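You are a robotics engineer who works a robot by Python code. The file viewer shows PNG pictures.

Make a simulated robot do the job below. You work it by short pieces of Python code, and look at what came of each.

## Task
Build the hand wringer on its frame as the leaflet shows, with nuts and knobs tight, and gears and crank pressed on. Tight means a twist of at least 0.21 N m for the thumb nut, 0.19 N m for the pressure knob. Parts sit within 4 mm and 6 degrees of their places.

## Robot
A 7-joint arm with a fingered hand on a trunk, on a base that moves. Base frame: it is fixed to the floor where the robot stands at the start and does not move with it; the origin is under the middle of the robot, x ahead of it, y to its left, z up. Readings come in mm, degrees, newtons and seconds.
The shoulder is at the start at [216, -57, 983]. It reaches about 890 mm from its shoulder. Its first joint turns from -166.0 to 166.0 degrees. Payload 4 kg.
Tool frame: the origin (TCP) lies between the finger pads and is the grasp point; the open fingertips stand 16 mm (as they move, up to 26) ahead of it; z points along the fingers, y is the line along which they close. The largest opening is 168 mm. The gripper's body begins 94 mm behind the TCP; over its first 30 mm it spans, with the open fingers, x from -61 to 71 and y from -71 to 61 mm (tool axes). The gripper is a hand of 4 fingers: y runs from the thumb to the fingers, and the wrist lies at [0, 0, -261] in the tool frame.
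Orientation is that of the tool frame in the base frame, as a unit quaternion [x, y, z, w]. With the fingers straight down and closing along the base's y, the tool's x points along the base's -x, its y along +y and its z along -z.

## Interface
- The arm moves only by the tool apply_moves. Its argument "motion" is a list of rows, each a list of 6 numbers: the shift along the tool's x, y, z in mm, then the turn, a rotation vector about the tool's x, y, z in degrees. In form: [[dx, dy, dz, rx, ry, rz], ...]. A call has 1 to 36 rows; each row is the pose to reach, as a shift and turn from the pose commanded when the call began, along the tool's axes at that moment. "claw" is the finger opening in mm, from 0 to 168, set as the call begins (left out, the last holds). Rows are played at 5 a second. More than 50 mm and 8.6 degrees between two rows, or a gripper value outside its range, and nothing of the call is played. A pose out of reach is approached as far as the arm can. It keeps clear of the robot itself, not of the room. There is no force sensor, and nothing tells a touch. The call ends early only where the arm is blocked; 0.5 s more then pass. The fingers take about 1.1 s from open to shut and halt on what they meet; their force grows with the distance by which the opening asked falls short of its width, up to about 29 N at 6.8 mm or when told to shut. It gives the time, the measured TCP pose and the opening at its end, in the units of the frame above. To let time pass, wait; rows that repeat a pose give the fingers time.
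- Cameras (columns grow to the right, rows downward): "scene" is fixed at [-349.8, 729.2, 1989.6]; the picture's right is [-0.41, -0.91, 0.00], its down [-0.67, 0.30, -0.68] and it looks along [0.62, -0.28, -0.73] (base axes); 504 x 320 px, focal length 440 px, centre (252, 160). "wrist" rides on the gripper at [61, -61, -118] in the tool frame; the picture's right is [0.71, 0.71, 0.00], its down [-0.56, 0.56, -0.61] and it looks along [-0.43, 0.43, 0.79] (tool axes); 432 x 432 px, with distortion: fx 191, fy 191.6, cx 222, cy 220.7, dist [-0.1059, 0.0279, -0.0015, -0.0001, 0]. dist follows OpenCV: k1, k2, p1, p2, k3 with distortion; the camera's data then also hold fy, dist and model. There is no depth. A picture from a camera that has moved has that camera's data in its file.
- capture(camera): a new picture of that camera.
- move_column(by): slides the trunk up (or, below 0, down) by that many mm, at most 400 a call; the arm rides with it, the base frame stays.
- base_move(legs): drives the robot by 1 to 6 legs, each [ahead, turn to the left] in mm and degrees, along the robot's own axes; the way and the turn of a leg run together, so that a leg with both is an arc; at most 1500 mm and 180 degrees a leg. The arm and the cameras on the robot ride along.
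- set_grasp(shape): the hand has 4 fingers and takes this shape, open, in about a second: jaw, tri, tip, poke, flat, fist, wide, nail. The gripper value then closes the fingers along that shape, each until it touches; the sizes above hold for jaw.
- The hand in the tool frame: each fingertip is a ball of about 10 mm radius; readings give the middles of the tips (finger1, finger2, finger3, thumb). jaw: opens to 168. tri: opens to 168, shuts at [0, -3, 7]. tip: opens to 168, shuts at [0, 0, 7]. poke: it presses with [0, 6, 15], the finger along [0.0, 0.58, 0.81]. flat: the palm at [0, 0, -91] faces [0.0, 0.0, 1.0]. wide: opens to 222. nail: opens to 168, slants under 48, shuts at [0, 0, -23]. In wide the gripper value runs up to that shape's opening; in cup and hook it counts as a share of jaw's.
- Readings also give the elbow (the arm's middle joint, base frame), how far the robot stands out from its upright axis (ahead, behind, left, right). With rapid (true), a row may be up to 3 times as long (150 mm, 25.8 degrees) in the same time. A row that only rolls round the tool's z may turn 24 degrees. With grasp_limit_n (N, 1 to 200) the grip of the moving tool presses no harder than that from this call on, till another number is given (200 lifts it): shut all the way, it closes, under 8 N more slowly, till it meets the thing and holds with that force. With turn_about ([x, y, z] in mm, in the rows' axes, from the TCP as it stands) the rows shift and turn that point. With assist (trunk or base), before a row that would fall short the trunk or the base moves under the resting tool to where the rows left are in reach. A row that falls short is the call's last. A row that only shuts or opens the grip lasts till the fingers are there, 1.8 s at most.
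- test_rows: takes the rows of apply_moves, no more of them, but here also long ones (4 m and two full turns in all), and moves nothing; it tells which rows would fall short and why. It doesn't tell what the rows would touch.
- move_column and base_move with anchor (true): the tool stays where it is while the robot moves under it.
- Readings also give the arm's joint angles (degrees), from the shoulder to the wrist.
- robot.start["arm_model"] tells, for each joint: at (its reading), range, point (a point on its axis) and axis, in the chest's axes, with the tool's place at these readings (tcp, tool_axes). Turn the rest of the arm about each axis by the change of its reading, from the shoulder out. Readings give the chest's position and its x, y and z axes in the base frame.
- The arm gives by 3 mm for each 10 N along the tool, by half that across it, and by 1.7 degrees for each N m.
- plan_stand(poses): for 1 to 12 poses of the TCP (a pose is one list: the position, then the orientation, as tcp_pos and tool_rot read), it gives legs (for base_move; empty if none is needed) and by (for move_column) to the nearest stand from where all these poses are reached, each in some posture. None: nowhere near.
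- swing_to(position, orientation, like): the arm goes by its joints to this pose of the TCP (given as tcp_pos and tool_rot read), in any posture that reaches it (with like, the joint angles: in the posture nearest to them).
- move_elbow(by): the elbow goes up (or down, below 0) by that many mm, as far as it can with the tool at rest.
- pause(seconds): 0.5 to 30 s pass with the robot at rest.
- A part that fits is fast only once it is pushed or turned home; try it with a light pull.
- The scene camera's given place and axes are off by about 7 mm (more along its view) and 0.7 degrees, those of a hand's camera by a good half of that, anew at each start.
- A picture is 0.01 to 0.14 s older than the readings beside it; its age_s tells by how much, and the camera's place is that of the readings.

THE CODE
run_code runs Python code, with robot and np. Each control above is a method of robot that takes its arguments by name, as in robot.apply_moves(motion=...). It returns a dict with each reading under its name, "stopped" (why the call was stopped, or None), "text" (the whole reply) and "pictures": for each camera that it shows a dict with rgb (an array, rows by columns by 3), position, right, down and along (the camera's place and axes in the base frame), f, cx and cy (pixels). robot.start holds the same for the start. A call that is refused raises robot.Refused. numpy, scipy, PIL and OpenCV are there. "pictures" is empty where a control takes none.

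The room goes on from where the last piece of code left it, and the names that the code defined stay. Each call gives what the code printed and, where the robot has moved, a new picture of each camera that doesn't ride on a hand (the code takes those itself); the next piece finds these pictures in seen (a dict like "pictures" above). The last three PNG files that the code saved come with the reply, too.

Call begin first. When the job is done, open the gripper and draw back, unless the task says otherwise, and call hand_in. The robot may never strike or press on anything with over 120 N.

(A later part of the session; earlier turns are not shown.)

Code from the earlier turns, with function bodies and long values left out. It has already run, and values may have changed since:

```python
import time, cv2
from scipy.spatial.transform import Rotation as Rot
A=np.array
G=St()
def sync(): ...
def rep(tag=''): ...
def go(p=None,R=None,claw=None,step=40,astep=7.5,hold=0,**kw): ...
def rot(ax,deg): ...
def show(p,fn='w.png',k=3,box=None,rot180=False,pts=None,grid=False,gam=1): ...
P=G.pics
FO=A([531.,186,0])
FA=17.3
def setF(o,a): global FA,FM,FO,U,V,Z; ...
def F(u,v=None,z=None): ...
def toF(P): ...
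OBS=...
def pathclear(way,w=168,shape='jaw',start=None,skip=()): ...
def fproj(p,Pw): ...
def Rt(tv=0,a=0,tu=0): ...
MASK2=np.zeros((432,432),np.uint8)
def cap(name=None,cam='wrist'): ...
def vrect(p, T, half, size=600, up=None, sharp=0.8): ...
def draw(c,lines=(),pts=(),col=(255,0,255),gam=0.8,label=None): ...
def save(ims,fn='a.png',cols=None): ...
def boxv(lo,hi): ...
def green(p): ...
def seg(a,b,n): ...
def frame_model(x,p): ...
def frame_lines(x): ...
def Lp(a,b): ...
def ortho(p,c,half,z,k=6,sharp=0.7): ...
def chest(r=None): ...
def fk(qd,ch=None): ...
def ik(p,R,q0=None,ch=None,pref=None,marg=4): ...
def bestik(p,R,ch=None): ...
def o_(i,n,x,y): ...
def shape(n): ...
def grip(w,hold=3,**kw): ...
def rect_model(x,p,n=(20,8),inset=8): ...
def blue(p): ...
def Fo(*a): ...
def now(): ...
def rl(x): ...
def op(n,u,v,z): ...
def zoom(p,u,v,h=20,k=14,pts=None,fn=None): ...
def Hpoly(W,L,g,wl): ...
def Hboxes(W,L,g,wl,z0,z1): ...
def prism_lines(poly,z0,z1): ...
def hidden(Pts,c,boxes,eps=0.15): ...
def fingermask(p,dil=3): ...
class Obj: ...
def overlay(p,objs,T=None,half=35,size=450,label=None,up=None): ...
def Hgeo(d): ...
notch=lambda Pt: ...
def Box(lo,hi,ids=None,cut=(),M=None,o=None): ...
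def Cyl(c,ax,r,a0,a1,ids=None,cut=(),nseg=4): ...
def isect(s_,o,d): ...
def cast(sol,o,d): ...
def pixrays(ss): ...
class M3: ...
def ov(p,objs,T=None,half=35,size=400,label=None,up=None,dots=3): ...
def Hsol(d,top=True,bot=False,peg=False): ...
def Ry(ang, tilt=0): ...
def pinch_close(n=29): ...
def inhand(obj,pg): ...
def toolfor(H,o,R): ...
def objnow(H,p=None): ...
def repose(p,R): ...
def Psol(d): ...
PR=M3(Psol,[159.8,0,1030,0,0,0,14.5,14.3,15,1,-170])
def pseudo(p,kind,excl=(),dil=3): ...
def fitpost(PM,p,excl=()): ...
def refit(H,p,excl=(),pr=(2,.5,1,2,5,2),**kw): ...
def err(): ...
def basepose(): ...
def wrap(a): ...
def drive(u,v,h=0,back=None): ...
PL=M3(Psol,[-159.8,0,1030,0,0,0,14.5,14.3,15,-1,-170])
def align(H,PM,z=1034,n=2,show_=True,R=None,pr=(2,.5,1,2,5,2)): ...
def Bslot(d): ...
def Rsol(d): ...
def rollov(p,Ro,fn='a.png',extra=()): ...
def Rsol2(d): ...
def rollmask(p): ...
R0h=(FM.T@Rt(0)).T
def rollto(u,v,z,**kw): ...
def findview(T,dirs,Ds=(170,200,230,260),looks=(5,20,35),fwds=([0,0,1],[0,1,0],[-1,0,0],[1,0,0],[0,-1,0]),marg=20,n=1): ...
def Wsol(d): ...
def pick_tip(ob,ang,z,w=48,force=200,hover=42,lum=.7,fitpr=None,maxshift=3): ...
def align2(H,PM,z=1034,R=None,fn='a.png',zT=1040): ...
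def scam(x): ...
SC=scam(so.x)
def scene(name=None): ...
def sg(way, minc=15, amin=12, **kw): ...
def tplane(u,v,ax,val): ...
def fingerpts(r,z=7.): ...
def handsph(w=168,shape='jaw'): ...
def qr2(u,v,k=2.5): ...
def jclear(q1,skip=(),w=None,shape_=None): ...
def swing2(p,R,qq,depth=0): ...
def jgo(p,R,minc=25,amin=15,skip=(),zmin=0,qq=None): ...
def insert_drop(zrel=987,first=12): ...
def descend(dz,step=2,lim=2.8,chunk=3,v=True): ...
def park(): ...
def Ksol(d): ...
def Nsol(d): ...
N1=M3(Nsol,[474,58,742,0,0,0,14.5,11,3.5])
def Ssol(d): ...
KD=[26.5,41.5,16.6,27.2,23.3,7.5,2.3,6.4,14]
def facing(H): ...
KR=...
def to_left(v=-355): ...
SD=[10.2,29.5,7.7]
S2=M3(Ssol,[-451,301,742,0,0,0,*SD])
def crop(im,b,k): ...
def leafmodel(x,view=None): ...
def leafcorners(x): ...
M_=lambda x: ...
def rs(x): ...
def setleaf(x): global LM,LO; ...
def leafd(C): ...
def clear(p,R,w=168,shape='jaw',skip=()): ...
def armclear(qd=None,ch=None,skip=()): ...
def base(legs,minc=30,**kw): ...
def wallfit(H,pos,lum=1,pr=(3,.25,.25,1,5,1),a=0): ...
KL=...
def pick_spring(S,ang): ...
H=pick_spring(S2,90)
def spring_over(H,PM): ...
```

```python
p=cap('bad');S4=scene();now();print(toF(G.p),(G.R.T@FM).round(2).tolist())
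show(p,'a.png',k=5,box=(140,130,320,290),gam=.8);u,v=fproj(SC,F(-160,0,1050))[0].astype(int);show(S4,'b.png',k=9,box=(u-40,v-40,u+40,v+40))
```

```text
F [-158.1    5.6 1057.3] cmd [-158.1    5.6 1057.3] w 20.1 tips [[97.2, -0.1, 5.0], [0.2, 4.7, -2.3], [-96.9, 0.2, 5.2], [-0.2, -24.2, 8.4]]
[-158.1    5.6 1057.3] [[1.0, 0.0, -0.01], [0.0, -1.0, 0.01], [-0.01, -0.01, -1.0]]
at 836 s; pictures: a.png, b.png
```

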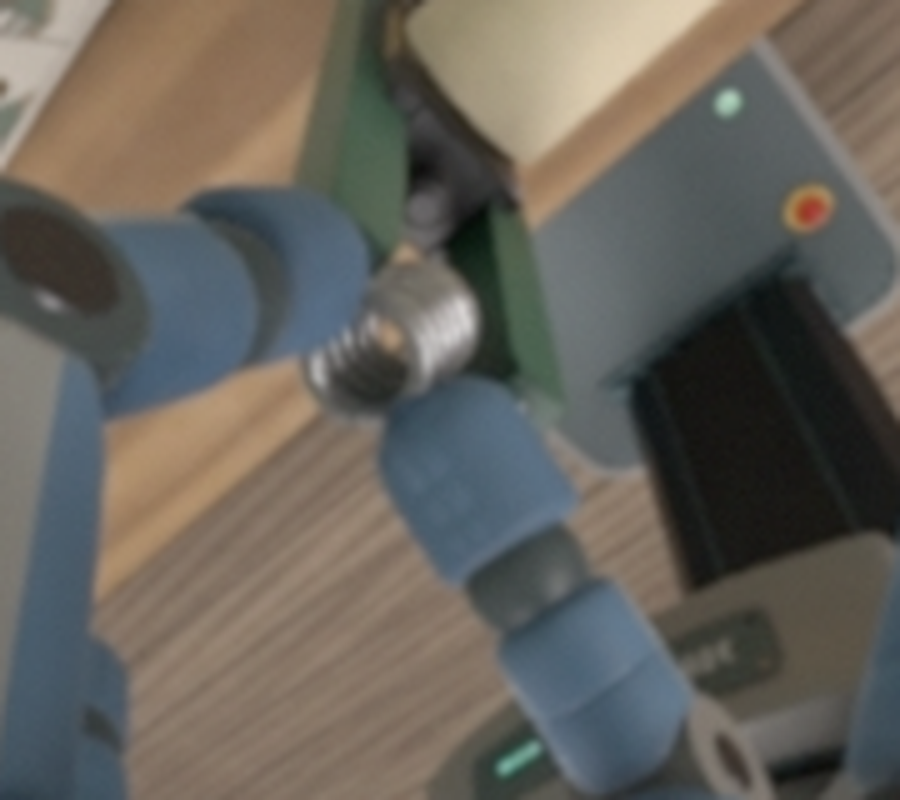

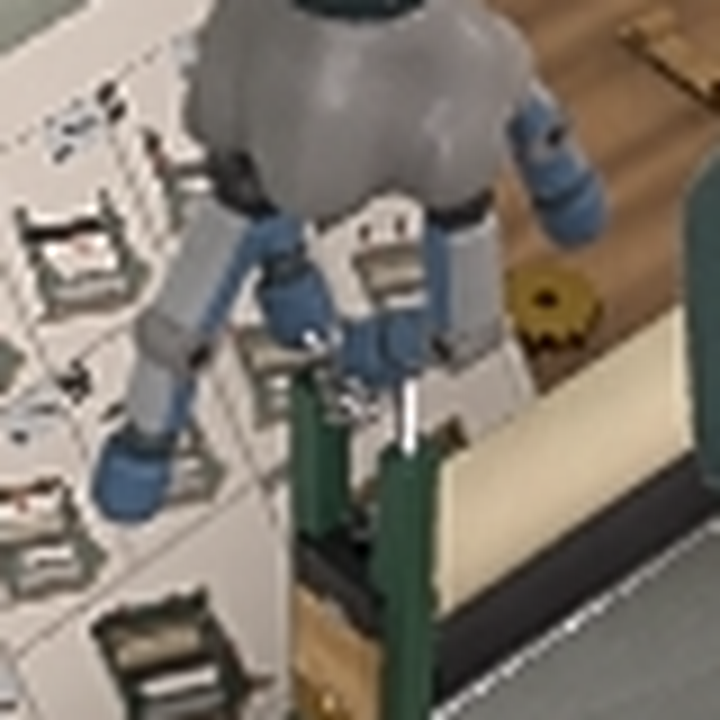

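```python
ims=[]
for i in range(4):
    go(G.p+Z*5,step=1.7,hold=1);f=G.last['fingertips'];print(toF(G.p),err(),G.last['grip_width'],f[1],f[3]);p=cap();ims.append(crop(p['rgb'],(170,145,290,265),2.6))
save(ims,'a.png')
```

```text
[-158.1    5.6 1062.3] [-0.5 -0.9 -3.3] 17.0 [0.1, 3.9, -2.6] [0.5, -10.7, 3.9]
[-158.1    5.6 1067.3] [-0.2 -0.9 -3.2] 5.3 [0.1, 6.7, 2.6] [0.5, -10.8, 6.7]
[-158.1    5.6 1072.3] [-0.5 -2.5 -5.7] 0.0 [-0.3, 6.2, 5.4] [0.2, -7.7, 7.9]
[-158.1    5.6 1077.3] [ 0.7 -2.6 -4.8] 0.0 [-0.3, 6.2, 5.4] [0.2, -7.7, 7.9]
at 841 s; pictures: scene, a.png
```

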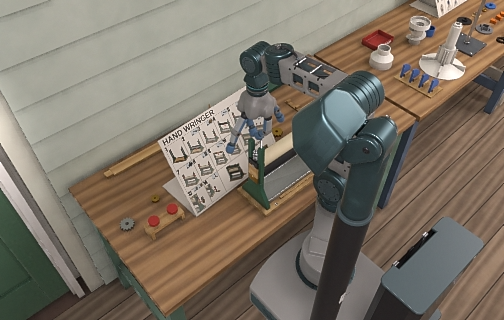

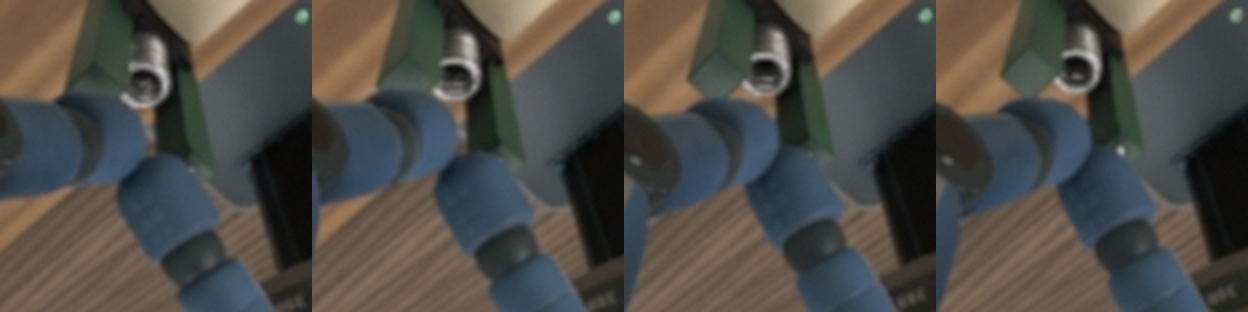

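```python
go(G.p+Z*65,step=15,hold=1);sync();grip(60,grasp_limit_n=200);shape('jaw');grip(168)
SL_=M3(Ssol,[-159.8,0,959.3,0,0,0,*SD])
if jgo(F(-300,0,1150),Rt(0,-80)) and sg([(F(-300,0,1010),Rt(0,-80))]):
    p=cap('sl1');ims=[ov(p,[SL_,KL],T=[-160,0,965],half=40,size=450),draw(vrect(p,[-160,0,965],40,450))]
    if sg([(F(-290,0,1120),Rt(0,-80)),(F(-120,0,1120),Rt(0,-80)),(F(-100,10,1095),Rt(0,-80))]):
        p=cap('sl2');ims+=[ov(p,[SL_,PL],T=[-160,0,985],half=40,size=450)]
    save(ims,'a.png')
```

```text
jgo [-300.    0. 1150.] J [-16.4  17.2 -20.5 107.7   3.1  92.8  31.2] err [ 0.1  0.1 -1.4] (63.4, 'studL') (131, 'postL') None
at 854 s; pictures: scene, a.png
```

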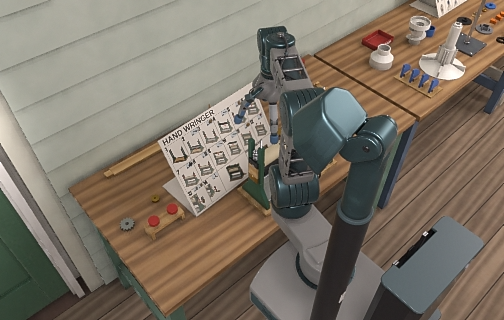

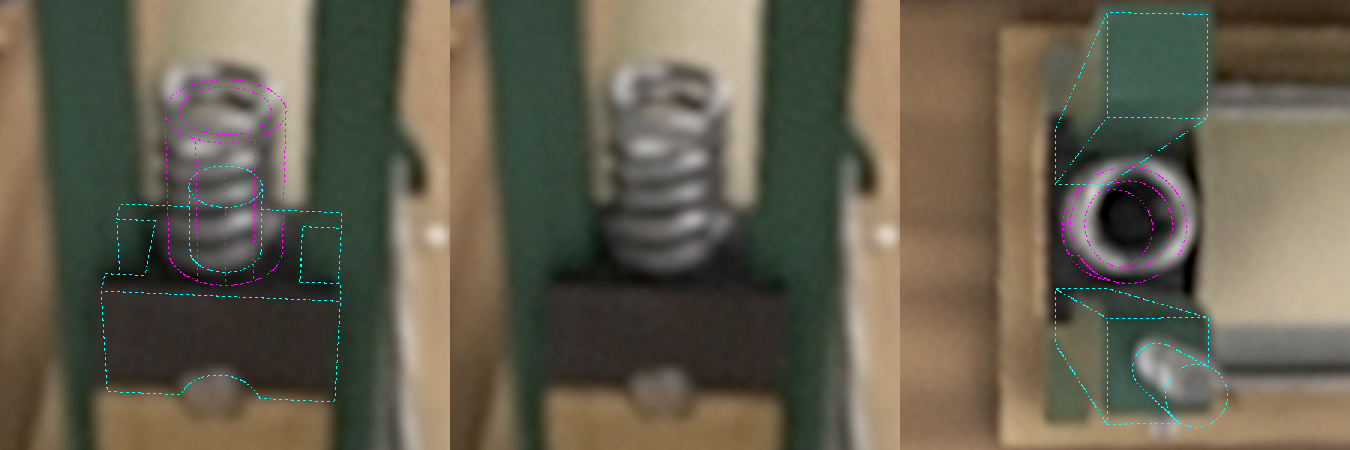

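```python
OBS['sprL']=([-170,-10,960],[-150,10,991])
def to_right(u=135,v=-447):
    if not park(): return False
    drive(u,v,0);(u1,v1),h=basepose()
    if abs(h)>2: base([[0,-h]])
    return True
if to_right() and jgo(F(480,-40,1100),Rt(0,0)) and sg([(F(505,-20,860),Rt(0,0))]):
    cap('s1');S1=M3(Ssol,[512.3,-57.3,742,0,0,0,*SD]);S1.fit([P['s1'],P['w1'],P['r3']],[5,5,0,0,0,0,0,2,0],iters=(1.5,0),lum=.3)
    N1.x[2]=742;N1.x[7]=11.2;N1.fit([P['s1']],[8,8,0,0,0,0,0,0,0],iters=(2.5,1,0),lum=.5)
    shape('tip');grip(46);sg([(F(*S1.x[:2],860),Ry(90))]);go(F(*S1.x[:2],815),step=20,hold=1);p=cap('hov')
    o2=M3(Ssol,S1.x.copy());o2.fit([p],[5,5,0,0,0,0,0,0,0],iters=(1.5,0),lum=.3)
    save([ov(P['s1'],[N1],half=30),ov(p,[o2],half=30)],'a.png')
```

```text
jgo [-259.7  -50.6 1190. ] J [  0.8  -1.4 -41.3 113.4  -0.1  96.  -44.4] err [ 0.8  0.4 -0.2] (36.8, 'studL') (133, 'postL') None
[[0.0, 89.3], [-396.6, 0.0], [0.0, -89.1]]
base (array([ 127.8, -443.2]), 1.5399999999999991) None clock: 866.3
jgo [ 480.  -40. 1100.] J [ 46.1   2.4   0.5  97.4  -1.5  82.2 -90.6] err [ 0.2  1.3 -0.6] (100.3, 'studR') (118, 'postR') None
x [512.54, -57.04, 742.0, 0.0, 0.0, 0.0, 10.2, 29.14, 7.7] sd [0.07, 0.06, 0.24] res [5.3, 4.8, 4.5]
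x [474.54, 59.59, 742.0, 0.0, 0.0, 0.0, 14.59, 11.2, 2.99] sd [0.17, 0.19] res [2.3]
x [512.97, -58.61, 742.0, 0.0, 0.0, 0.0, 10.2, 29.14, 7.7] sd [0.11, 0.11] res [4.0]
at 877 s; pictures: scene, a.png
```

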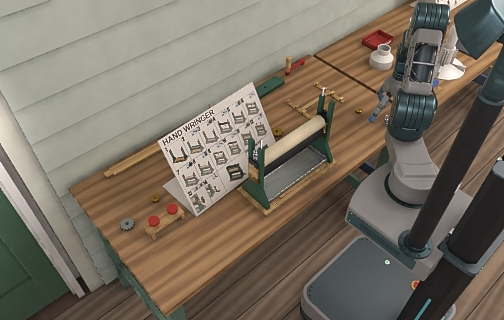

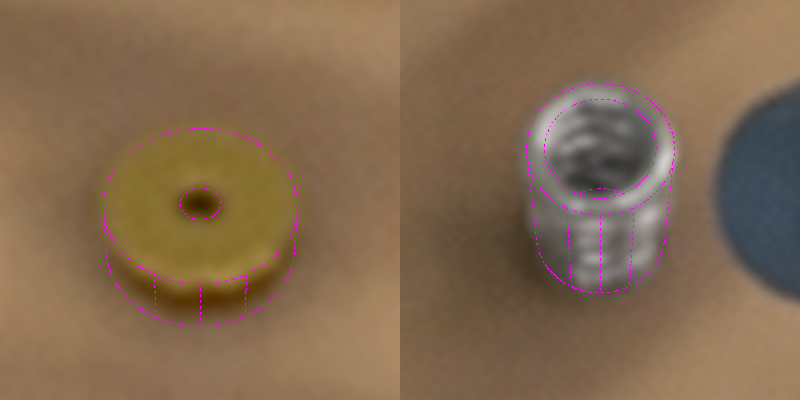

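```python
S1.x[:2]=[512.8,-58.0];H=pick_spring(S1,90)
def hold_at(H,o,R): return F(o)-R@H.x[:3]
def spring_over(H,PM):
    R=Ry(180)
    if not jgo(F(PM.x[0],0,1150),R): return False
    way=[(hold_at(H,[PM.x[0],0,z],R),R) for z in(1070,1035,1000,977)]
    c=pathclear(way,G.last['grip_width']+2,'tip');print(c);assert min(c)[0]>0
    for i,w_ in enumerate(way):
        if not go(*w_,step=10,hold=1): return False
        if i==0: p=cap();Q=fitpost(PM,p,[H]);print('post',Q.x[:2].round(2).tolist())
    p=cap('sp');K=M3(Ksol,[PM.x[0],0,936,0,0,0,*KD]);print(objnow(H,p),err(),G.last['fingertips'])
    save([ov(p,[K,H],T=[PM.x[0],0,985],half=35,size=550),draw(vrect(p,[PM.x[0],0,985],35,550))],'b.png');return True
if abs(H.x[3:5]).max()<4 and sg([(F(490,-50,1000),Ry(90))],step=25): spring_over(H,PR)
```

```text
F [511.2 -58.1 771.6] cmd [512.8 -58.  769.5] w 35.3 tips [[124.1, 0.0, -13.6], [0.7, 27.9, 7.6], [-123.8, 0.3, -11.9], [0.1, -27.2, 6.7]]
F [511.1 -58.2 771.6] cmd [512.8 -58.  769.5] w 18.1 tips [[98.5, 0.2, 5.4], [-0.1, 19.1, 6.1], [-96.3, -0.3, 4.6], [-0.5, -15.9, 6.1]]
F [511.9 -57.6 851.3] cmd [512.8 -58.  850. ] w 18.1 tips [[97.0, 0.2, 4.8], [-0.1, 19.1, 6.1], [-96.3, -0.3, 4.6], [-0.5, -15.9, 6.1]]
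x [-0.95, 1.34, 28.12, -0.51, -0.44, 0.0, 10.2, 29.5, 7.7] sd [0.37, 0.32, 0.36, 0.78, 0.73] res [4.4]
jgo [ 159.8    0.  1150. ] J [  8.   -3.3 -22.4 109.2   1.5  93.  -94.8] err [-0.   0.3 -0.7] (53.7, 'studR') (118, 'postR') None
[(23.5, 'studR'), (13.0, 'studR'), (0.1, 'postR'), (0.1, 'postR')]
post [161.19, -0.62]
(array([160. ,  -0.1, 977.2]), array([ 0.8,  0.1, 90. ])) [ 0.5 -0.1  0.5] [[97.0, 0.2, 4.8], [-0.1, 19.1, 6.1], [-96.3, -0.3, 4.6], [-0.5, -15.9, 6.1]]
at 893 s; pictures: scene, a.png, b.png
```

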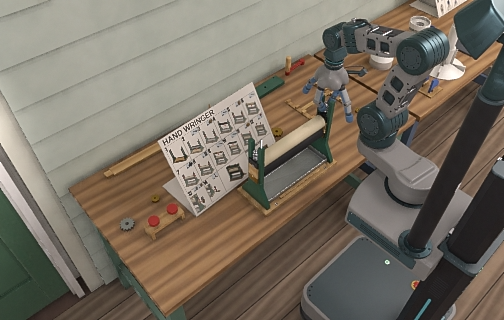

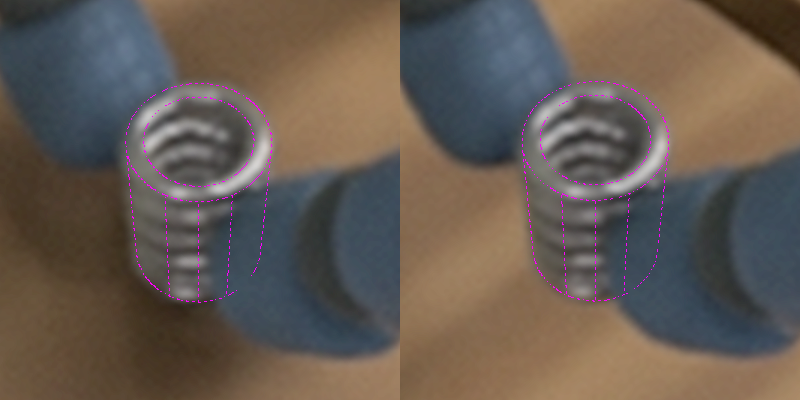

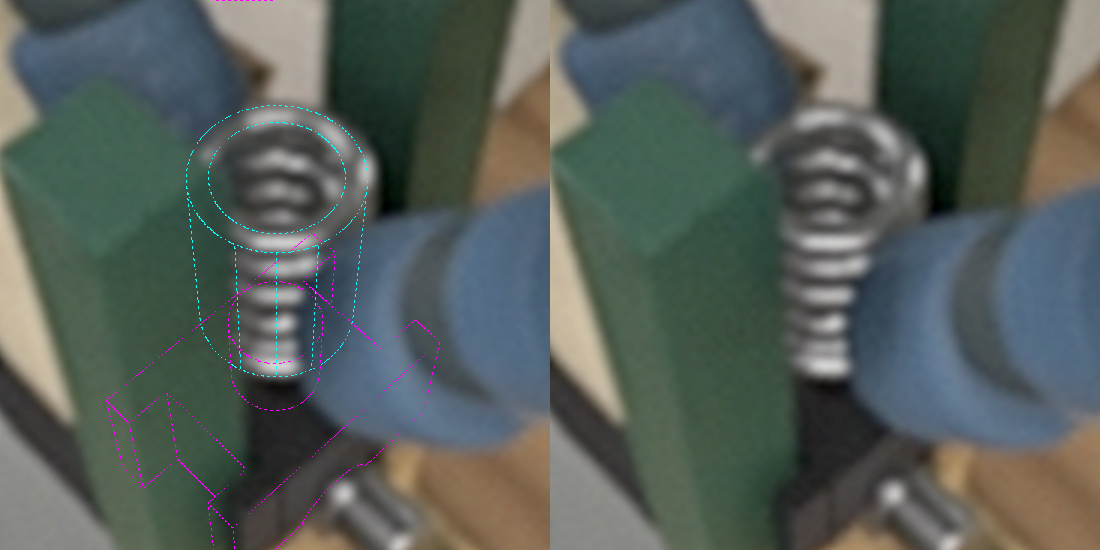

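```python
go(G.p+U*.5);ok=descend(8,step=1.5,chunk=4);p=cap();ims=[ov(p,[H],T=[160,0,980],half=35,size=400)]
ok=ok and descend(8,step=1.5,chunk=4);p=cap();ims+=[ov(p,[H],T=[160,0,980],half=35,size=400)];now()
save(ims,'a.png')
```

```text
free [[1001.1, 0.6], [997.1, 1.3]]
free [[993.1, -0.2], [989.1, 0.5]]
F [162.5  -1.3 989.6] cmd [161.6  -1.  989.1] w 18.7 tips [[97.0, 0.2, 4.8], [-0.1, 19.1, 6.1], [-96.3, -0.3, 4.6], [-0.5, -15.9, 6.1]]
at 897 s; pictures: scene, a.png
```

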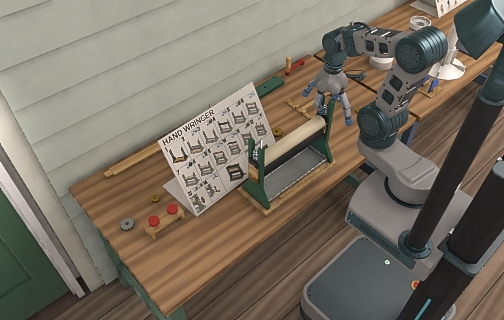

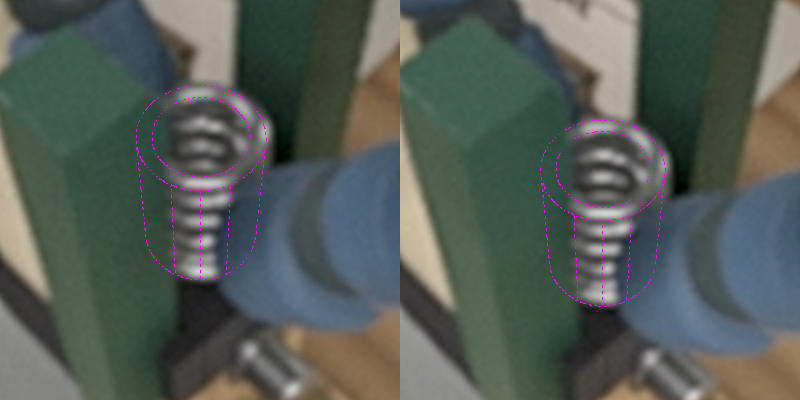

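```python
grip(45,hold=6);go(G.p+Z*140,step=20);grip(80,grasp_limit_n=200);shape('jaw');grip(168)
OBS['sprR']=([150,-10,960],[170,10,991])
SR_=M3(Ssol,[159.8,0,959.3,0,0,0,*SD])
if jgo(F(300,0,1130),Rt(0,80)) and sg([(F(300,0,1010),Rt(0,80))]):
    p=cap('sr1');save([ov(p,[SR_,KR],T=[160,0,965],half=40,size=400),draw(vrect(p,[160,0,965],40,400))],'a.png')
if sg([(F(320,60,1060),Rt(0,60))]) and jgo(F(330,300,950),Rt(28,0)):
    cap('tb1')
    if sg([(F(200,350,900),Rt(28,0))]): cap('tb2');save([ortho(P[n],(290,420),(290,70),758,2.2) for n in('tb1','tb2')],'b.png',1)
```

```text
jgo [ 300.   -0. 1130.] J [  28.    -1.7  -14.8  107.    -5.4   87.9 -144.5] err [-0.1  0.5 -1.3] (61.2, 'studR') (119, 'postR') None
jgo [330. 300. 950.] J [ 22.4   0.3  32.4  90.5 -11.1  30.3 -58.2] err [-0.9 -0.4  0.2] (56.2, 'postR') (131, 'postR') None
at 911 s; pictures: scene, a.png, b.png
```

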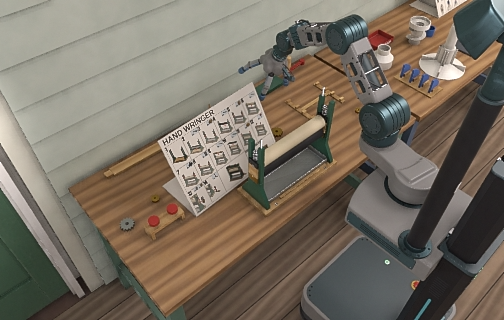

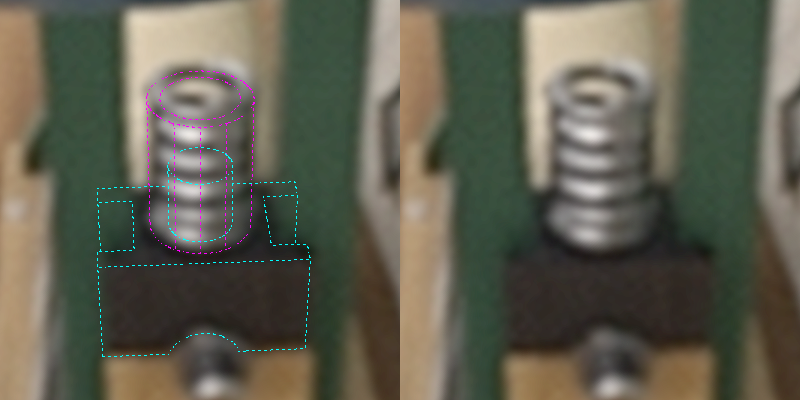

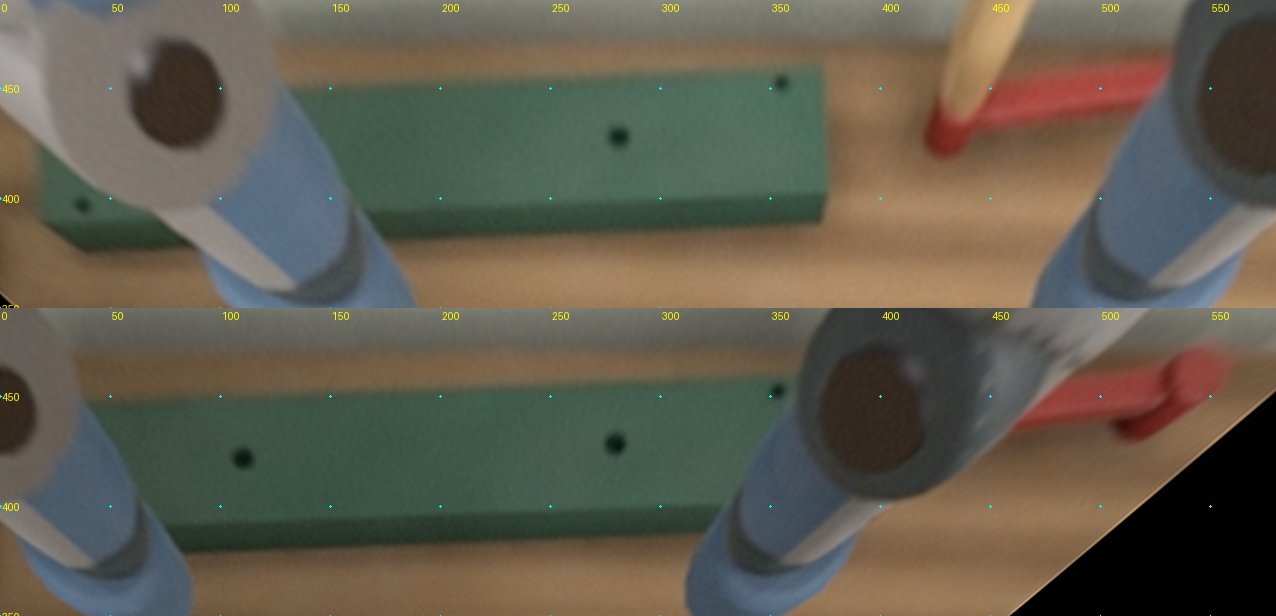

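```python
def wallprof(p,vv_,u0):
    zz=np.arange(770,1250,1.);o=[]
    for uu in np.arange(u0-150,u0+150,6):
        Pw=FO+np.stack([zz*0+uu,zz*0+vv_,zz],1)@FM.T;uv=fproj(p,Pw).astype(np.float32);ii=np.clip(np.round(uv).astype(int),0,431)
        c=cv2.remap(p['rgb'],uv[None,:,0],uv[None,:,1],cv2.INTER_LINEAR)[0].astype(float);ok=(MASK2[ii[:,1],ii[:,0]]>0)&(abs(c[:,1]-c[:,0]-3)<9)&(c[:,2]<c[:,1])
        o.append(np.where(ok,c.mean(1),np.nan))
    import warnings
    with warnings.catch_warnings():
        warnings.simplefilter('ignore');g=np.nanmedian(o,0)
    return [int(zz[i]) for i in range(8,len(zz)-8) if np.isfinite(g[i-7:i+8]).all() and g[i]==g[i-7:i+8].min() and min(g[i-7],g[i+7])-g[i]>5]
for n,u0 in(('L1',-15),('tb1',330),('tb2',200),('bk1',100),('bk2',0),('c0',0),('c18',0),('ov1',0),('L78_222',-300)):
    print(n,toF(P[n]['position']),[wallprof(P[n],v_,u0) for v_ in(485,500,515)])
def WBsol(d):
    hl,hw,h,tl,tw=d;return [Box([-hl,-hw,0],[hl,hw,h],ids=1),Box([-tl,-tw,0],[tl,tw,h],ids=1)]
WB=M3(WBsol,[-323,443,742,0,0,-1.1,147,20,18,173,13]);WB.fit([P[n] for n in('bk3','bk4','l2','l3')],[5,5,0,0,0,2,3,2,4,3,2],iters=(1.5,0),lum=1,ss=2)
save([ov(P['bk4'],[WB],T=[-175,440,752],half=40),ov(P['l2'],[WB],T=[-470,445,752],half=40),ov(P['l3'],[WB],T=[-470,445,752],half=40)],'a.png')
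```

```text
L1 [-16.9  65.2 994.2] [[796, 853, 881, 890, 932, 1116], [876, 887, 928, 1120], [843, 872, 883, 927, 1124]]
tb1 [ 330.2  171.8 1012.8] [[854, 985], [846, 983], [839, 982]]
tb2 [200.5 221.9 962.7] [[852], [845], [839]]
bk1 [ 269.3  189.9 1036.7] [[855, 986], [846, 983], [837, 980]]
bk2 [ 300.9  305.7 1027.3] [[859], [845], [831]]
c0 [  67.4  -12.1 1147.7] [[855, 988, 1121], [847, 983, 1121], [837, 978, 1120]]
c18 [ -23.2   -4.2 1069. ] [[780, 793, 815, 824, 851, 986], [785, 819, 844, 984], [809, 880, 881, 882, 981]]
ov1 [ -78.3 -207.5 1335.2] [[855], [845], [834, 835]]
L78_222 [-293.3   75.6 1000. ] [[810, 873, 903, 913, 929, 968, 1115], [790, 896, 910, 932, 976, 1120], [800, 888, 909, 934, 965, 979, 991, 1124]]
x [-325.42, 443.77, 742.0, 0.0, 0.0, -0.85, 149.75, 20.52, 12.84, 174.97, 13.0] sd [0.17, 0.07, 0.03, 0.25, 0.05, 0.13, 0.2, 0.1] res [9.4, 9.9, 7.7, 9.0]
at 911 s; pictures: a.png
```

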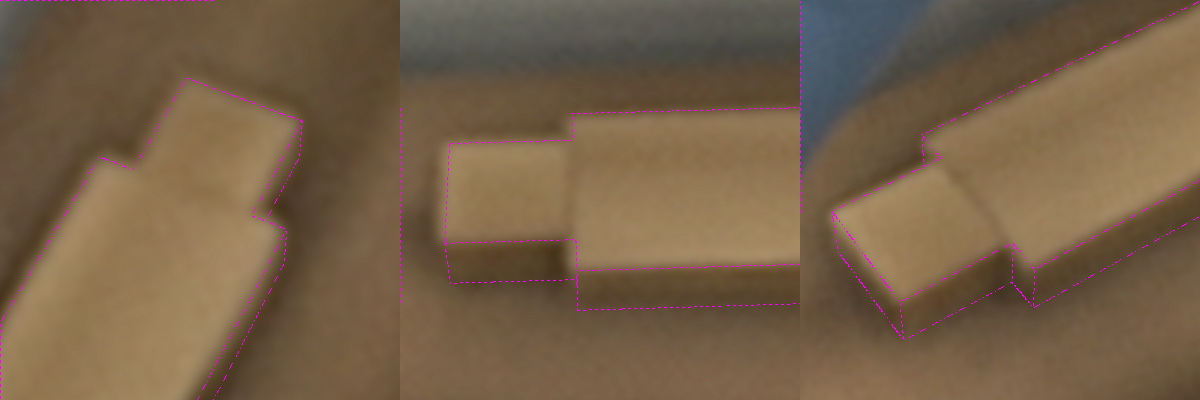

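```python
OBS['wall']=([-3000,499,0],[3000,900,3000]);OBS.pop('rollers',None);OBS['cradle']=([280,130,740],[490,310,765])
WBD=[150,20.3,13.2,175.5,13]
def chat(u,v,h=0,z=1103): return (F(u,v,z),rot([0,0,1],FA+h))
for vb in(-340,-320,-300,-280):
    ch=chat(-265,vb);o=[]
    for T in((-325,412,759.5),(-325,375,759.5),(-325,412,950),(-325,380,1040)):
        qq,e=bestik(F(*T),Rt(0),ch);o.append((qq[[0,1,3,5]].round().tolist(),round(e),armclear(qq,ch)))
    print(vb,o)
for T in((-325,412,759.5),(-325,375,759.5),(-325,380,1000),(-325,380,900)): print(clear(F(*T),Rt(0),168,skip=('table',)))
```

```text
-340 [([-5.0, -0.0, 45.0, 60.0], 0, (32, 'wall')), ([-5.0, -0.0, 66.0, 49.0], 0, (48, 'leaf')), ([-5.0, -0.0, 41.0, 82.0], 0, (32, 'wall')), ([-5.0, -0.0, 45.0, 90.0], 0, (64, 'wall'))]
-320 [([-5.0, -0.0, 58.0, 53.0], 0, (32, 'wall')), ([-1.0, -6.0, 75.0, 44.0], 0, (49, 'postL')), ([-5.0, -0.0, 55.0, 76.0], 0, (32, 'wall')), ([-5.0, -0.0, 57.0, 85.0], 0, (60, 'postL'))]
-300 [([-5.0, -0.0, 68.0, 48.0], 0, (32, 'wall')), ([-6.0, -0.0, 83.0, 40.0], 0, (51, 'rollerC')), ([-5.0, -0.0, 66.0, 71.0], 0, (32, 'wall')), ([-6.0, -0.0, 67.0, 82.0], 0, (51, 'rollerC'))]
-280 [([-5.0, -0.0, 76.0, 44.0], 0, (32, 'wall')), ([-6.0, -0.0, 90.0, 36.0], 0, (44, 'rollerC')), ([-5.0, -0.0, 74.0, 68.0], 0, (32, 'wall')), ([-6.0, -0.0, 75.0, 79.0], 0, (44, 'rollerC'))]
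(11.5, 'wall')
(26.4, 'gus12')
(43.5, 'wall')
(40.2, 'leaf')
at 911 s; pictures: none, as the robot has not moved
```

```python
sg([(F(250,300,1050),Rt(25,0))])
if to_left(-332):
    print(G.last['trunk travel left (down, up)'])
    if jgo(F(-325,340,1080),Rt(12,0)) and sg([(F(-325,385,1000),Rt(0)),(F(-325,400,860),Rt(0))],step=25):
        rep();p=cap('wb1');WB=M3(WBsol,[-325.4,443.8,742,0,0,-.85,*WBD])
        save([ortho(p,(-325,420),(200,80),755,2.5),ov(p,[WB],T=[-325,440,752],half=200,size=1000,up=[0,1,0])[400:600]],'a.png',1);print(armclear())
```

```text
jgo [ 116.6  -53.4 1190. ] J [  0.1  -0.4 -42.8 114.   -1.6  96.5 -43.1] err [ 0.2 -0.  -0. ] (89.5, 'studR') (118, 'postR') None
[[0.0, -87.7], [-390.7, 0.0], [0.0, 86.1]]
base (array([-270.7, -462.7]), -0.46000000000000085) None clock: 924.8
hdg -0.46000000000000085
base (array([-266.1, -333.5]), -0.360000000000003) None clock: 926.1
[-267.  -333.2 1101.7]
[-586.0, 4.0]
jgo [-325.  340. 1080.] J [ -5.7  -1.7  15.9  83.2   4.   69.  -41.8] err [ 0.3  0.4 -0.4] (61.0, 'leaf') (54, 'postL') None
 t=931.5 tcp [822.3 613.6 860.2] err [ 0.6 -1.1  0.2] rerr [ 0.3 -0.1 -0. ] w 168.1 stop None J [ -4.4  -1.   55.3  62.2  -0.5  62.3 -39.6]
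(45, 'wall')
at 932 s; pictures: scene, a.png
```

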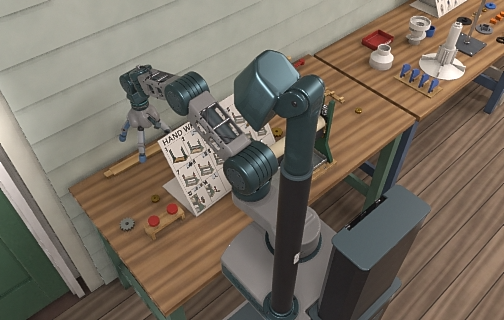

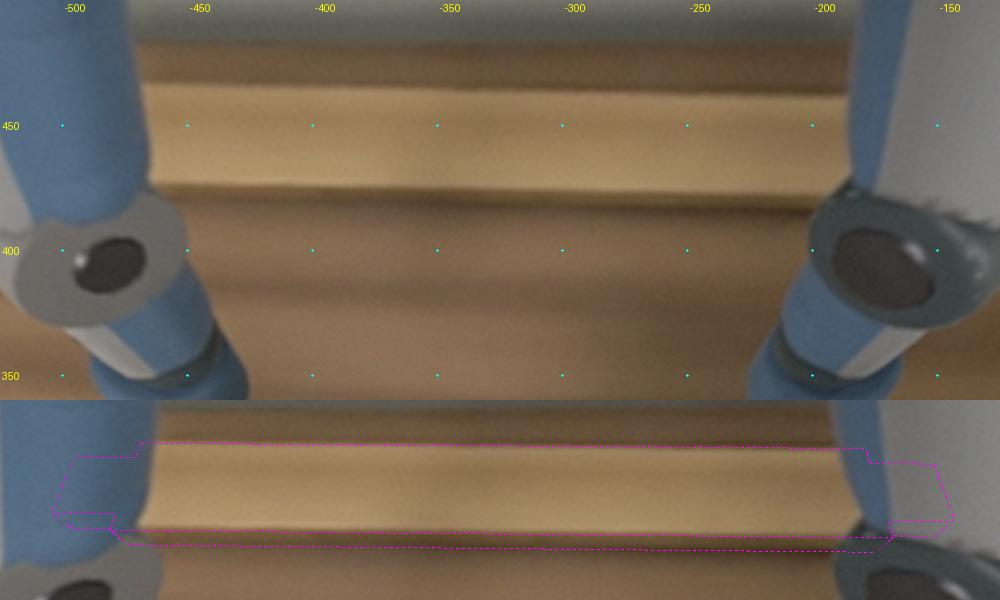

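```python
go(F(-325.4,413,800),step=15,hold=1);print(armclear());go(F(-325.4,413,768),step=8,hold=1);print(err(),armclear())
descend(8,step=1.5,chunk=2,lim=2.5);now();print(armclear());pa=cap()
go(F(-325.4,374,toF(G.p)[2]),step=4,hold=2);now();print(armclear());pb=cap()
go(G.p+V*4,step=2);go(F(-325.4,385,860),step=15,hold=1);p=cap('wb2')
save([cv2.resize(x['rgb'],(500,500)) for x in(pa,pb)],'b.png');save([ortho(p,(-325,410),(200,70),755,2.5)],'a.png')
```

```text
(31, 'wall')
[ 0.2  0.4 -1. ] (31, 'wall')
free [[766.0, 0.0], [764.0, 1.2], [762.0, 0.7], [760.0, 0.2]]
F [-324.6  413.9  760.2] cmd [-325.4  413.   760. ] w 168.1 tips [[94.4, -1.1, 7.0], [-0.1, 94.3, 6.5], [-93.5, -0.3, 7.1], [0.0, -92.3, 7.1]]
(31, 'wall')
F [-326.   374.   758.8] cmd [-325.4  374.   760. ] w 167.9 tips [[94.4, -1.1, 7.0], [-0.1, 93.1, 7.8], [-93.5, -0.3, 7.1], [0.0, -92.3, 7.1]]
(52, 'leaf')
at 942 s; pictures: scene, b.png, a.png
```

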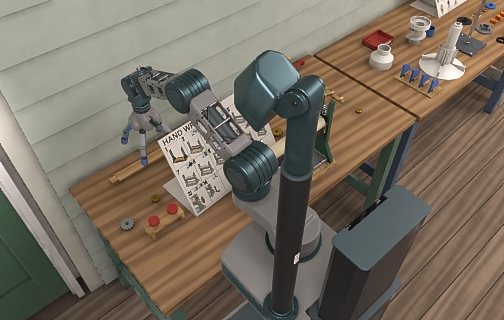

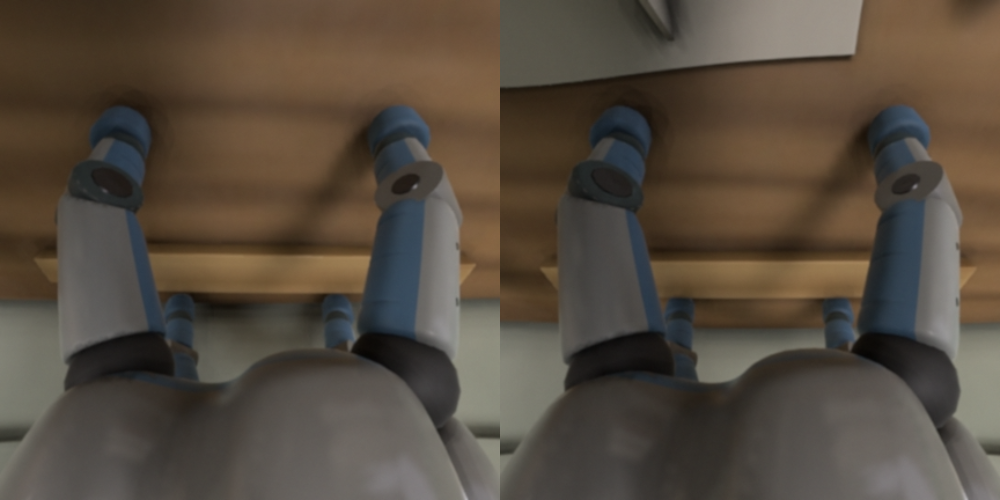

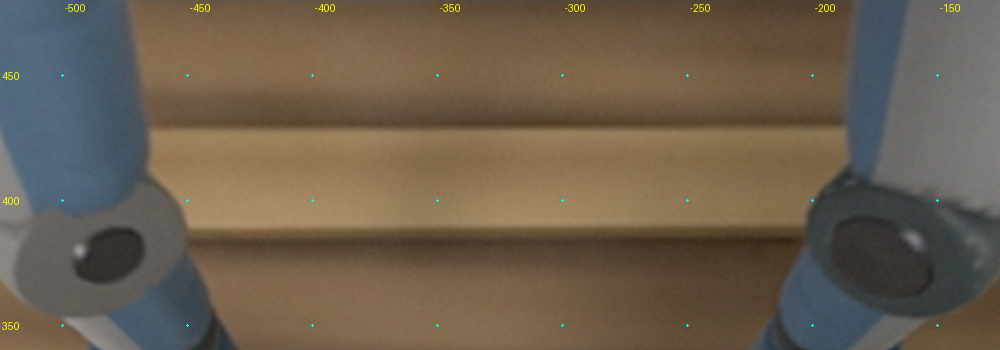

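```python
go(F(-325.4,409.6,800),step=15,claw=82,hold=2);go(F(-325.4,409.6,764),step=8,hold=1)
descend(6,step=1,chunk=1,lim=2.0);now();print(armclear())
grip(0,hold=6,grasp_limit_n=20);now();pg=cap('pg')
go(G.p+Z*16,step=4);go(F(-325.4,400,830),step=12,hold=1);now();p=cap('lift')
show(p,'a.png',k=2.5,box=(0,110,432,300))
```

```text
free [[763.0, -0.9], [762.0, 0.2], [761.0, 0.1], [760.0, -0.9], [759.0, 1.5], [758.0, 1.5]]
F [-326.3  408.9  759.5] cmd [-325.4  409.6  758. ] w 81.4 tips [[50.2, 0.3, 7.5], [-0.4, 50.2, 6.8], [-49.8, 1.1, 5.9], [-0.4, -49.7, 6.6]]
(34, 'wall')
F [-326.2  409.   759.2] cmd [-325.4  409.6  758. ] w 57.9 tips [[33.8, 0.2, 5.0], [-0.1, 35.8, 6.3], [-34.8, 0.7, 4.8], [-0.3, -33.9, 4.7]]
F [-326.4  399.6  829.3] cmd [-325.4  400.   830. ] w 57.8 tips [[33.8, 0.2, 5.0], [-0.1, 35.8, 6.3], [-34.8, 0.7, 4.8], [-0.3, -33.9, 4.7]]
at 954 s; pictures: scene, a.png
```

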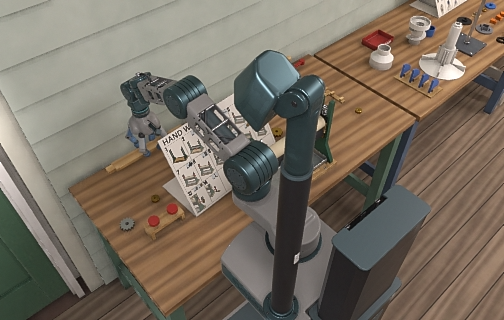

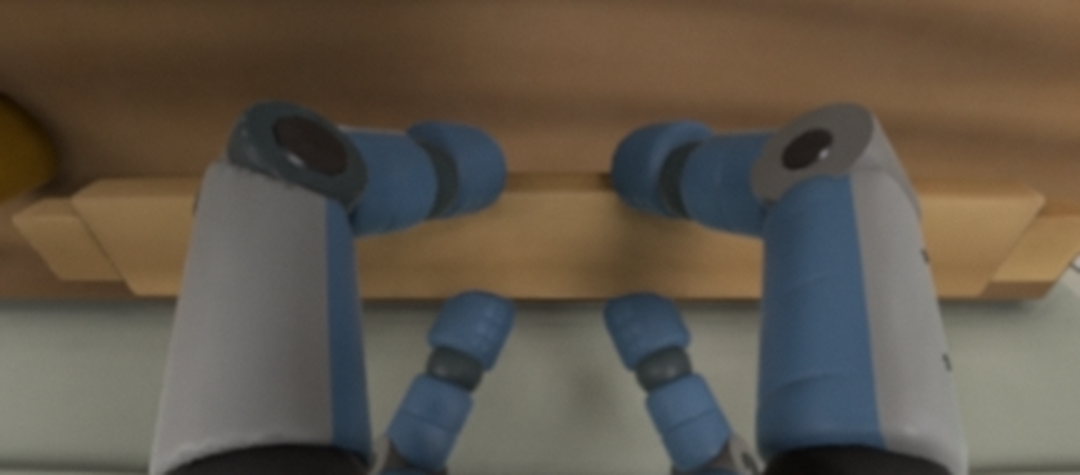

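```python
ok=sg([(F(-325,385,1000),Rt(0)),(F(-325,370,1060),Rt(4)),(F(-325,300,1120),Rt(14))],step=15,astep=3)
print(G.last['grip_width'])
base([[-120,0]])
ok=sg([(F(-325,170,1130),Rt(35))],step=15,astep=3);p=cap('wall');now()
def rollmask(p):
    m=fingermask(p);k=np.ones((432,432),np.uint8)
    cv2.fillPoly(k,[A([(76,140),(146,140),(153,320),(52,320),(70,185)]),A([(296,140),(360,140),(376,185),(394,320),(296,320)])],0);return m&k
H=M3(WBsol,[0,0,17,0,0,0,*WBD],R0h,'T');d=dict(p);d['mask']=rollmask(p)
H.fit([d],[3,3,1,1,1,1,0,0,0,0,0],iters=(1.5,0,0),lum=.6,ss=2,pad=4);print('in bar axes',R0h.T@H.x[:3],R0h.T@H.x[3:6])
def barov(p,H,extra=(),ks=(-160,0,160),half=35,size=400,dz=6):
    o,R=H.pose(p);return [ov(p,[H,*extra],T=toF(o+R@A([k,0,dz])),half=half,size=size,up=[0,1,0]) for k in ks]
save(barov(p,H),'a.png')
```

```text
57.1
base (array([-269.3, -450.2]), -0.060000000000002274) None clock: 962.8
F [-324.3  170.5 1129.7] cmd [-325.  170. 1130.] w 57.1 tips [[33.8, 0.2, 5.0], [-0.6, 35.1, 4.9], [-34.8, 0.7, 4.8], [-0.2, -34.6, 4.8]]
x [-0.25, -1.22, 18.32, 1.04, 2.07, -0.37, 150.0, 20.3, 13.2, 175.5, 13.0] sd [0.33, 0.3, 0.15, 0.27, 0.27, 0.11] res [14.0]
in bar axes [  1.   -0.7 -18.3] [-2.2  0.7  0.4]
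at 965 s; pictures: scene, a.png
```

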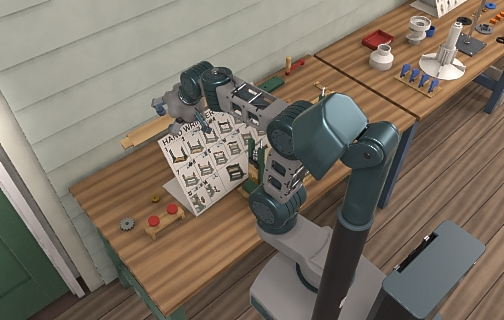

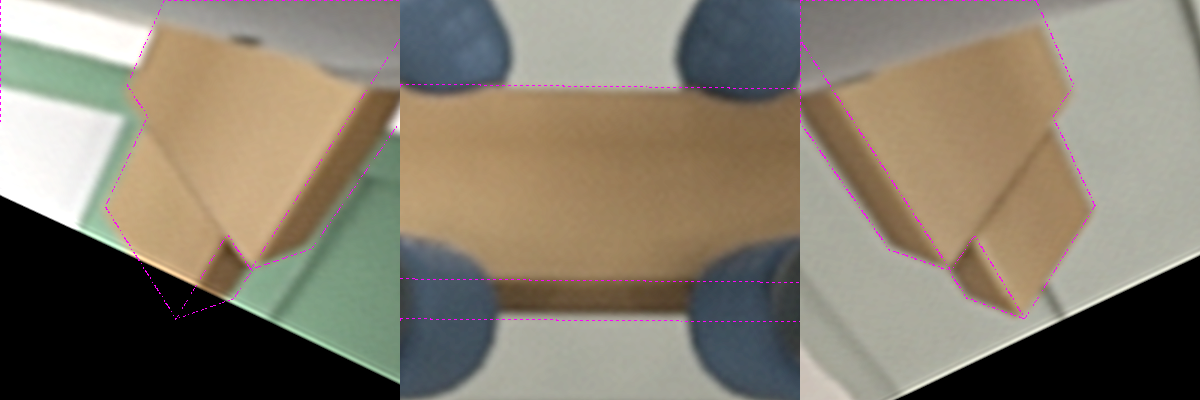

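```python
H.x[3:6]=R0h@A([-1,0.2,0.4]);H.x[:3]=R0h@A([0.3,-0.5,-18.2]);H.fit([d],[3,3,.5,.15,.15,1,0,0,0,0,0],iters=(0,0),lum=.6,ss=2,pad=4);print('in bar axes',R0h.T@H.x[:3],R0h.T@H.x[3:6])
def barpose(H,u,v,z,yaw=0):
    # keep the fingers straight down; correct only the yaw
    Rh=Rot.from_rotvec(np.radians(H.x[3:6])).as_matrix()@H.R0;R=Rt(0);ax=FM.T@R@Rh[:,0];a=np.degrees(np.arctan2(ax[1],ax[0]));assert abs(a)<10
    R=rot([0,0,1],yaw-a)@R;return F(u,v,z)-R@H.x[:3],R
ok=sg([(F(-250,80,1135),Rt(12)),(F(0,0,1135),Rt(0))],step=15,astep=3);rep()
if ok:
    for z in(1075,1050,1036): go(*barpose(H,0,0,z),step=8,hold=1)
    p=cap('wb3');print(objnow(H,p),err())
    save(barov(p,H,[PR,PL],ks=(-162,162),half=30,size=550)+[draw(vrect(p,[k,0,1040],30,550,up=[0,1,0])) for k in(-162,162)],'a.png',2)
```

```text
x [0.57, -0.16, 18.37, 0.54, 0.99, -0.14, 150.0, 20.3, 13.2, 175.5, 13.0] sd [0.27, 0.24, 0.14, 0.12, 0.12, 0.08] res [13.8]
in bar axes [ -0.3  -0.5 -18.4] [-1.1  0.3  0.1]
 t=971.0 tcp [ 534.8  184.7 1134.7] err [-1.3 -0.9 -0.3] rerr [0.1 0.1 0.1] w 56.9 stop None J [ 29.5   9.5  -3.1  94.3 -10.4  88.8 -74.1]
(array([   0.1,   -0.2, 1035.7]), array([-1.1,  0.3, -0.3])) [ 0.2 -0.4 -0.6]
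at 976 s; pictures: scene, a.png
```

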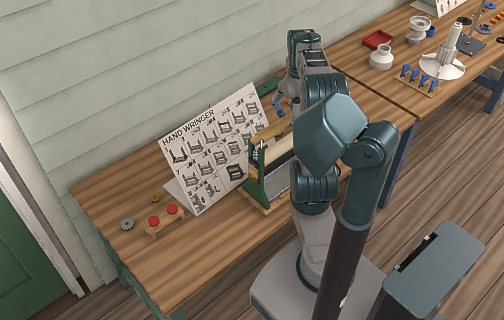

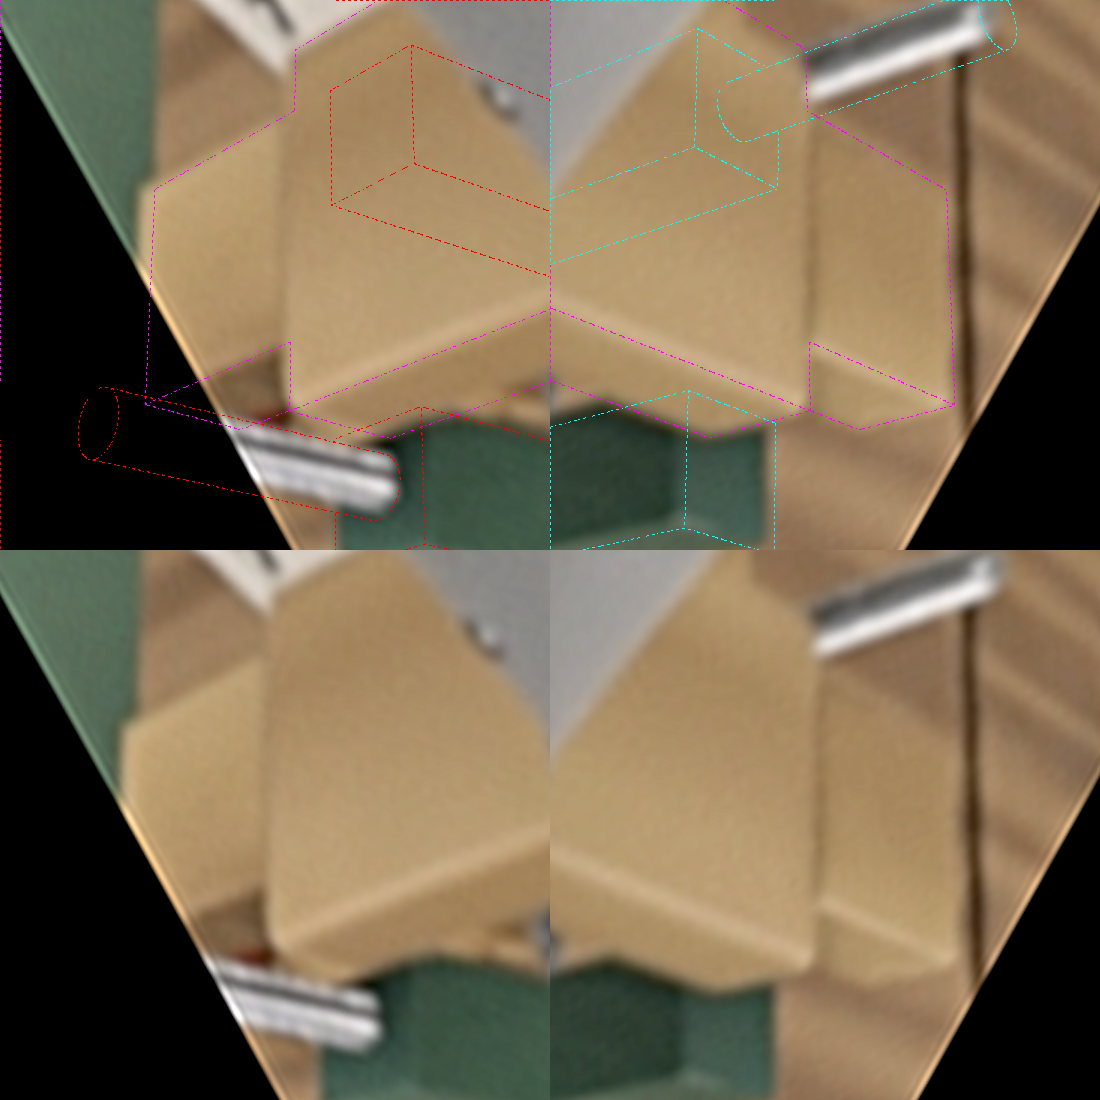

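```python
ok=descend(12,step=1.5,chunk=3);p=cap();print(objnow(H,p),G.last['fingertips'])
save(barov(p,H,[PR,PL],ks=(-162,162),half=30,size=450),'a.png')
```

```text
free [[1051.4, 0.1], [1048.4, 0.4], [1045.4, 0.9], [1042.4, 0.0]]
(array([  -0.3,   -0.1, 1024. ]), array([-1.2, -0.3, -0.3])) [[33.8, 0.2, 5.0], [-0.6, 35.1, 4.9], [-34.3, -0.5, 4.5], [0.1, -33.7, 5.0]]
at 980 s; pictures: scene, a.png
```

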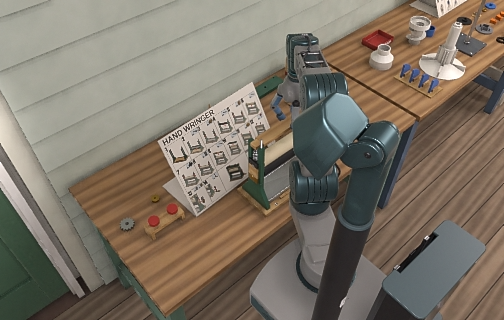

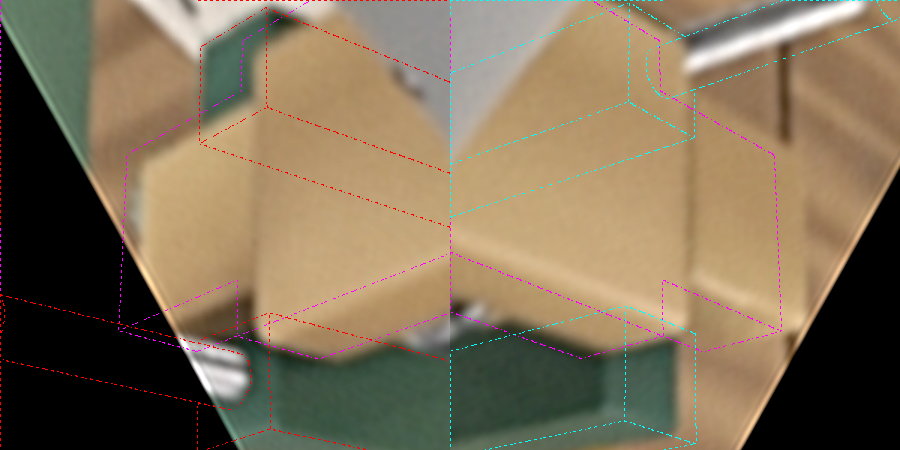

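```python
def barfit(H,p,pr=(1,1,1,1.5,1.5,1)):
    d=dict(p);f=p['rgb'].astype(np.float32);d['mask']=rollmask(p);H2=M3(H.geo,H.x.copy(),H.R0,'T')
    H2.fit([d],list(pr)+[0]*(len(H.x)-6),iters=(1,0),lum=.6,ss=2,pad=3,verbose=False);print('in bar axes',(R0h.T@H2.x[:3]),(R0h.T@H2.x[3:6]).round(2).tolist());return H2
barfit(H,p)
go(G.p+V*.8,rot([0,0,1],.25)@G.R,hold=2);ok=descend(4,step=1,chunk=2);p=cap();H2=barfit(H,p);print(G.last['fingertips'])
save(barov(p,H,[PR,PL],ks=(-162,162),half=30,size=450),'a.png')
```

```text
in bar axes [  0.3   0.5 -19.8] [-1.12, 0.3, 0.96]
free [[1040.4, 1.8], [1038.4, 2.3]]
in bar axes [  0.3   0.7 -19.8] [-2.35, 0.45, 1.43]
[[33.8, 0.2, 5.0], [-0.6, 35.1, 4.9], [-34.3, -0.5, 4.5], [0.2, -33.4, 5.0]]
at 982 s; pictures: scene, a.png
```

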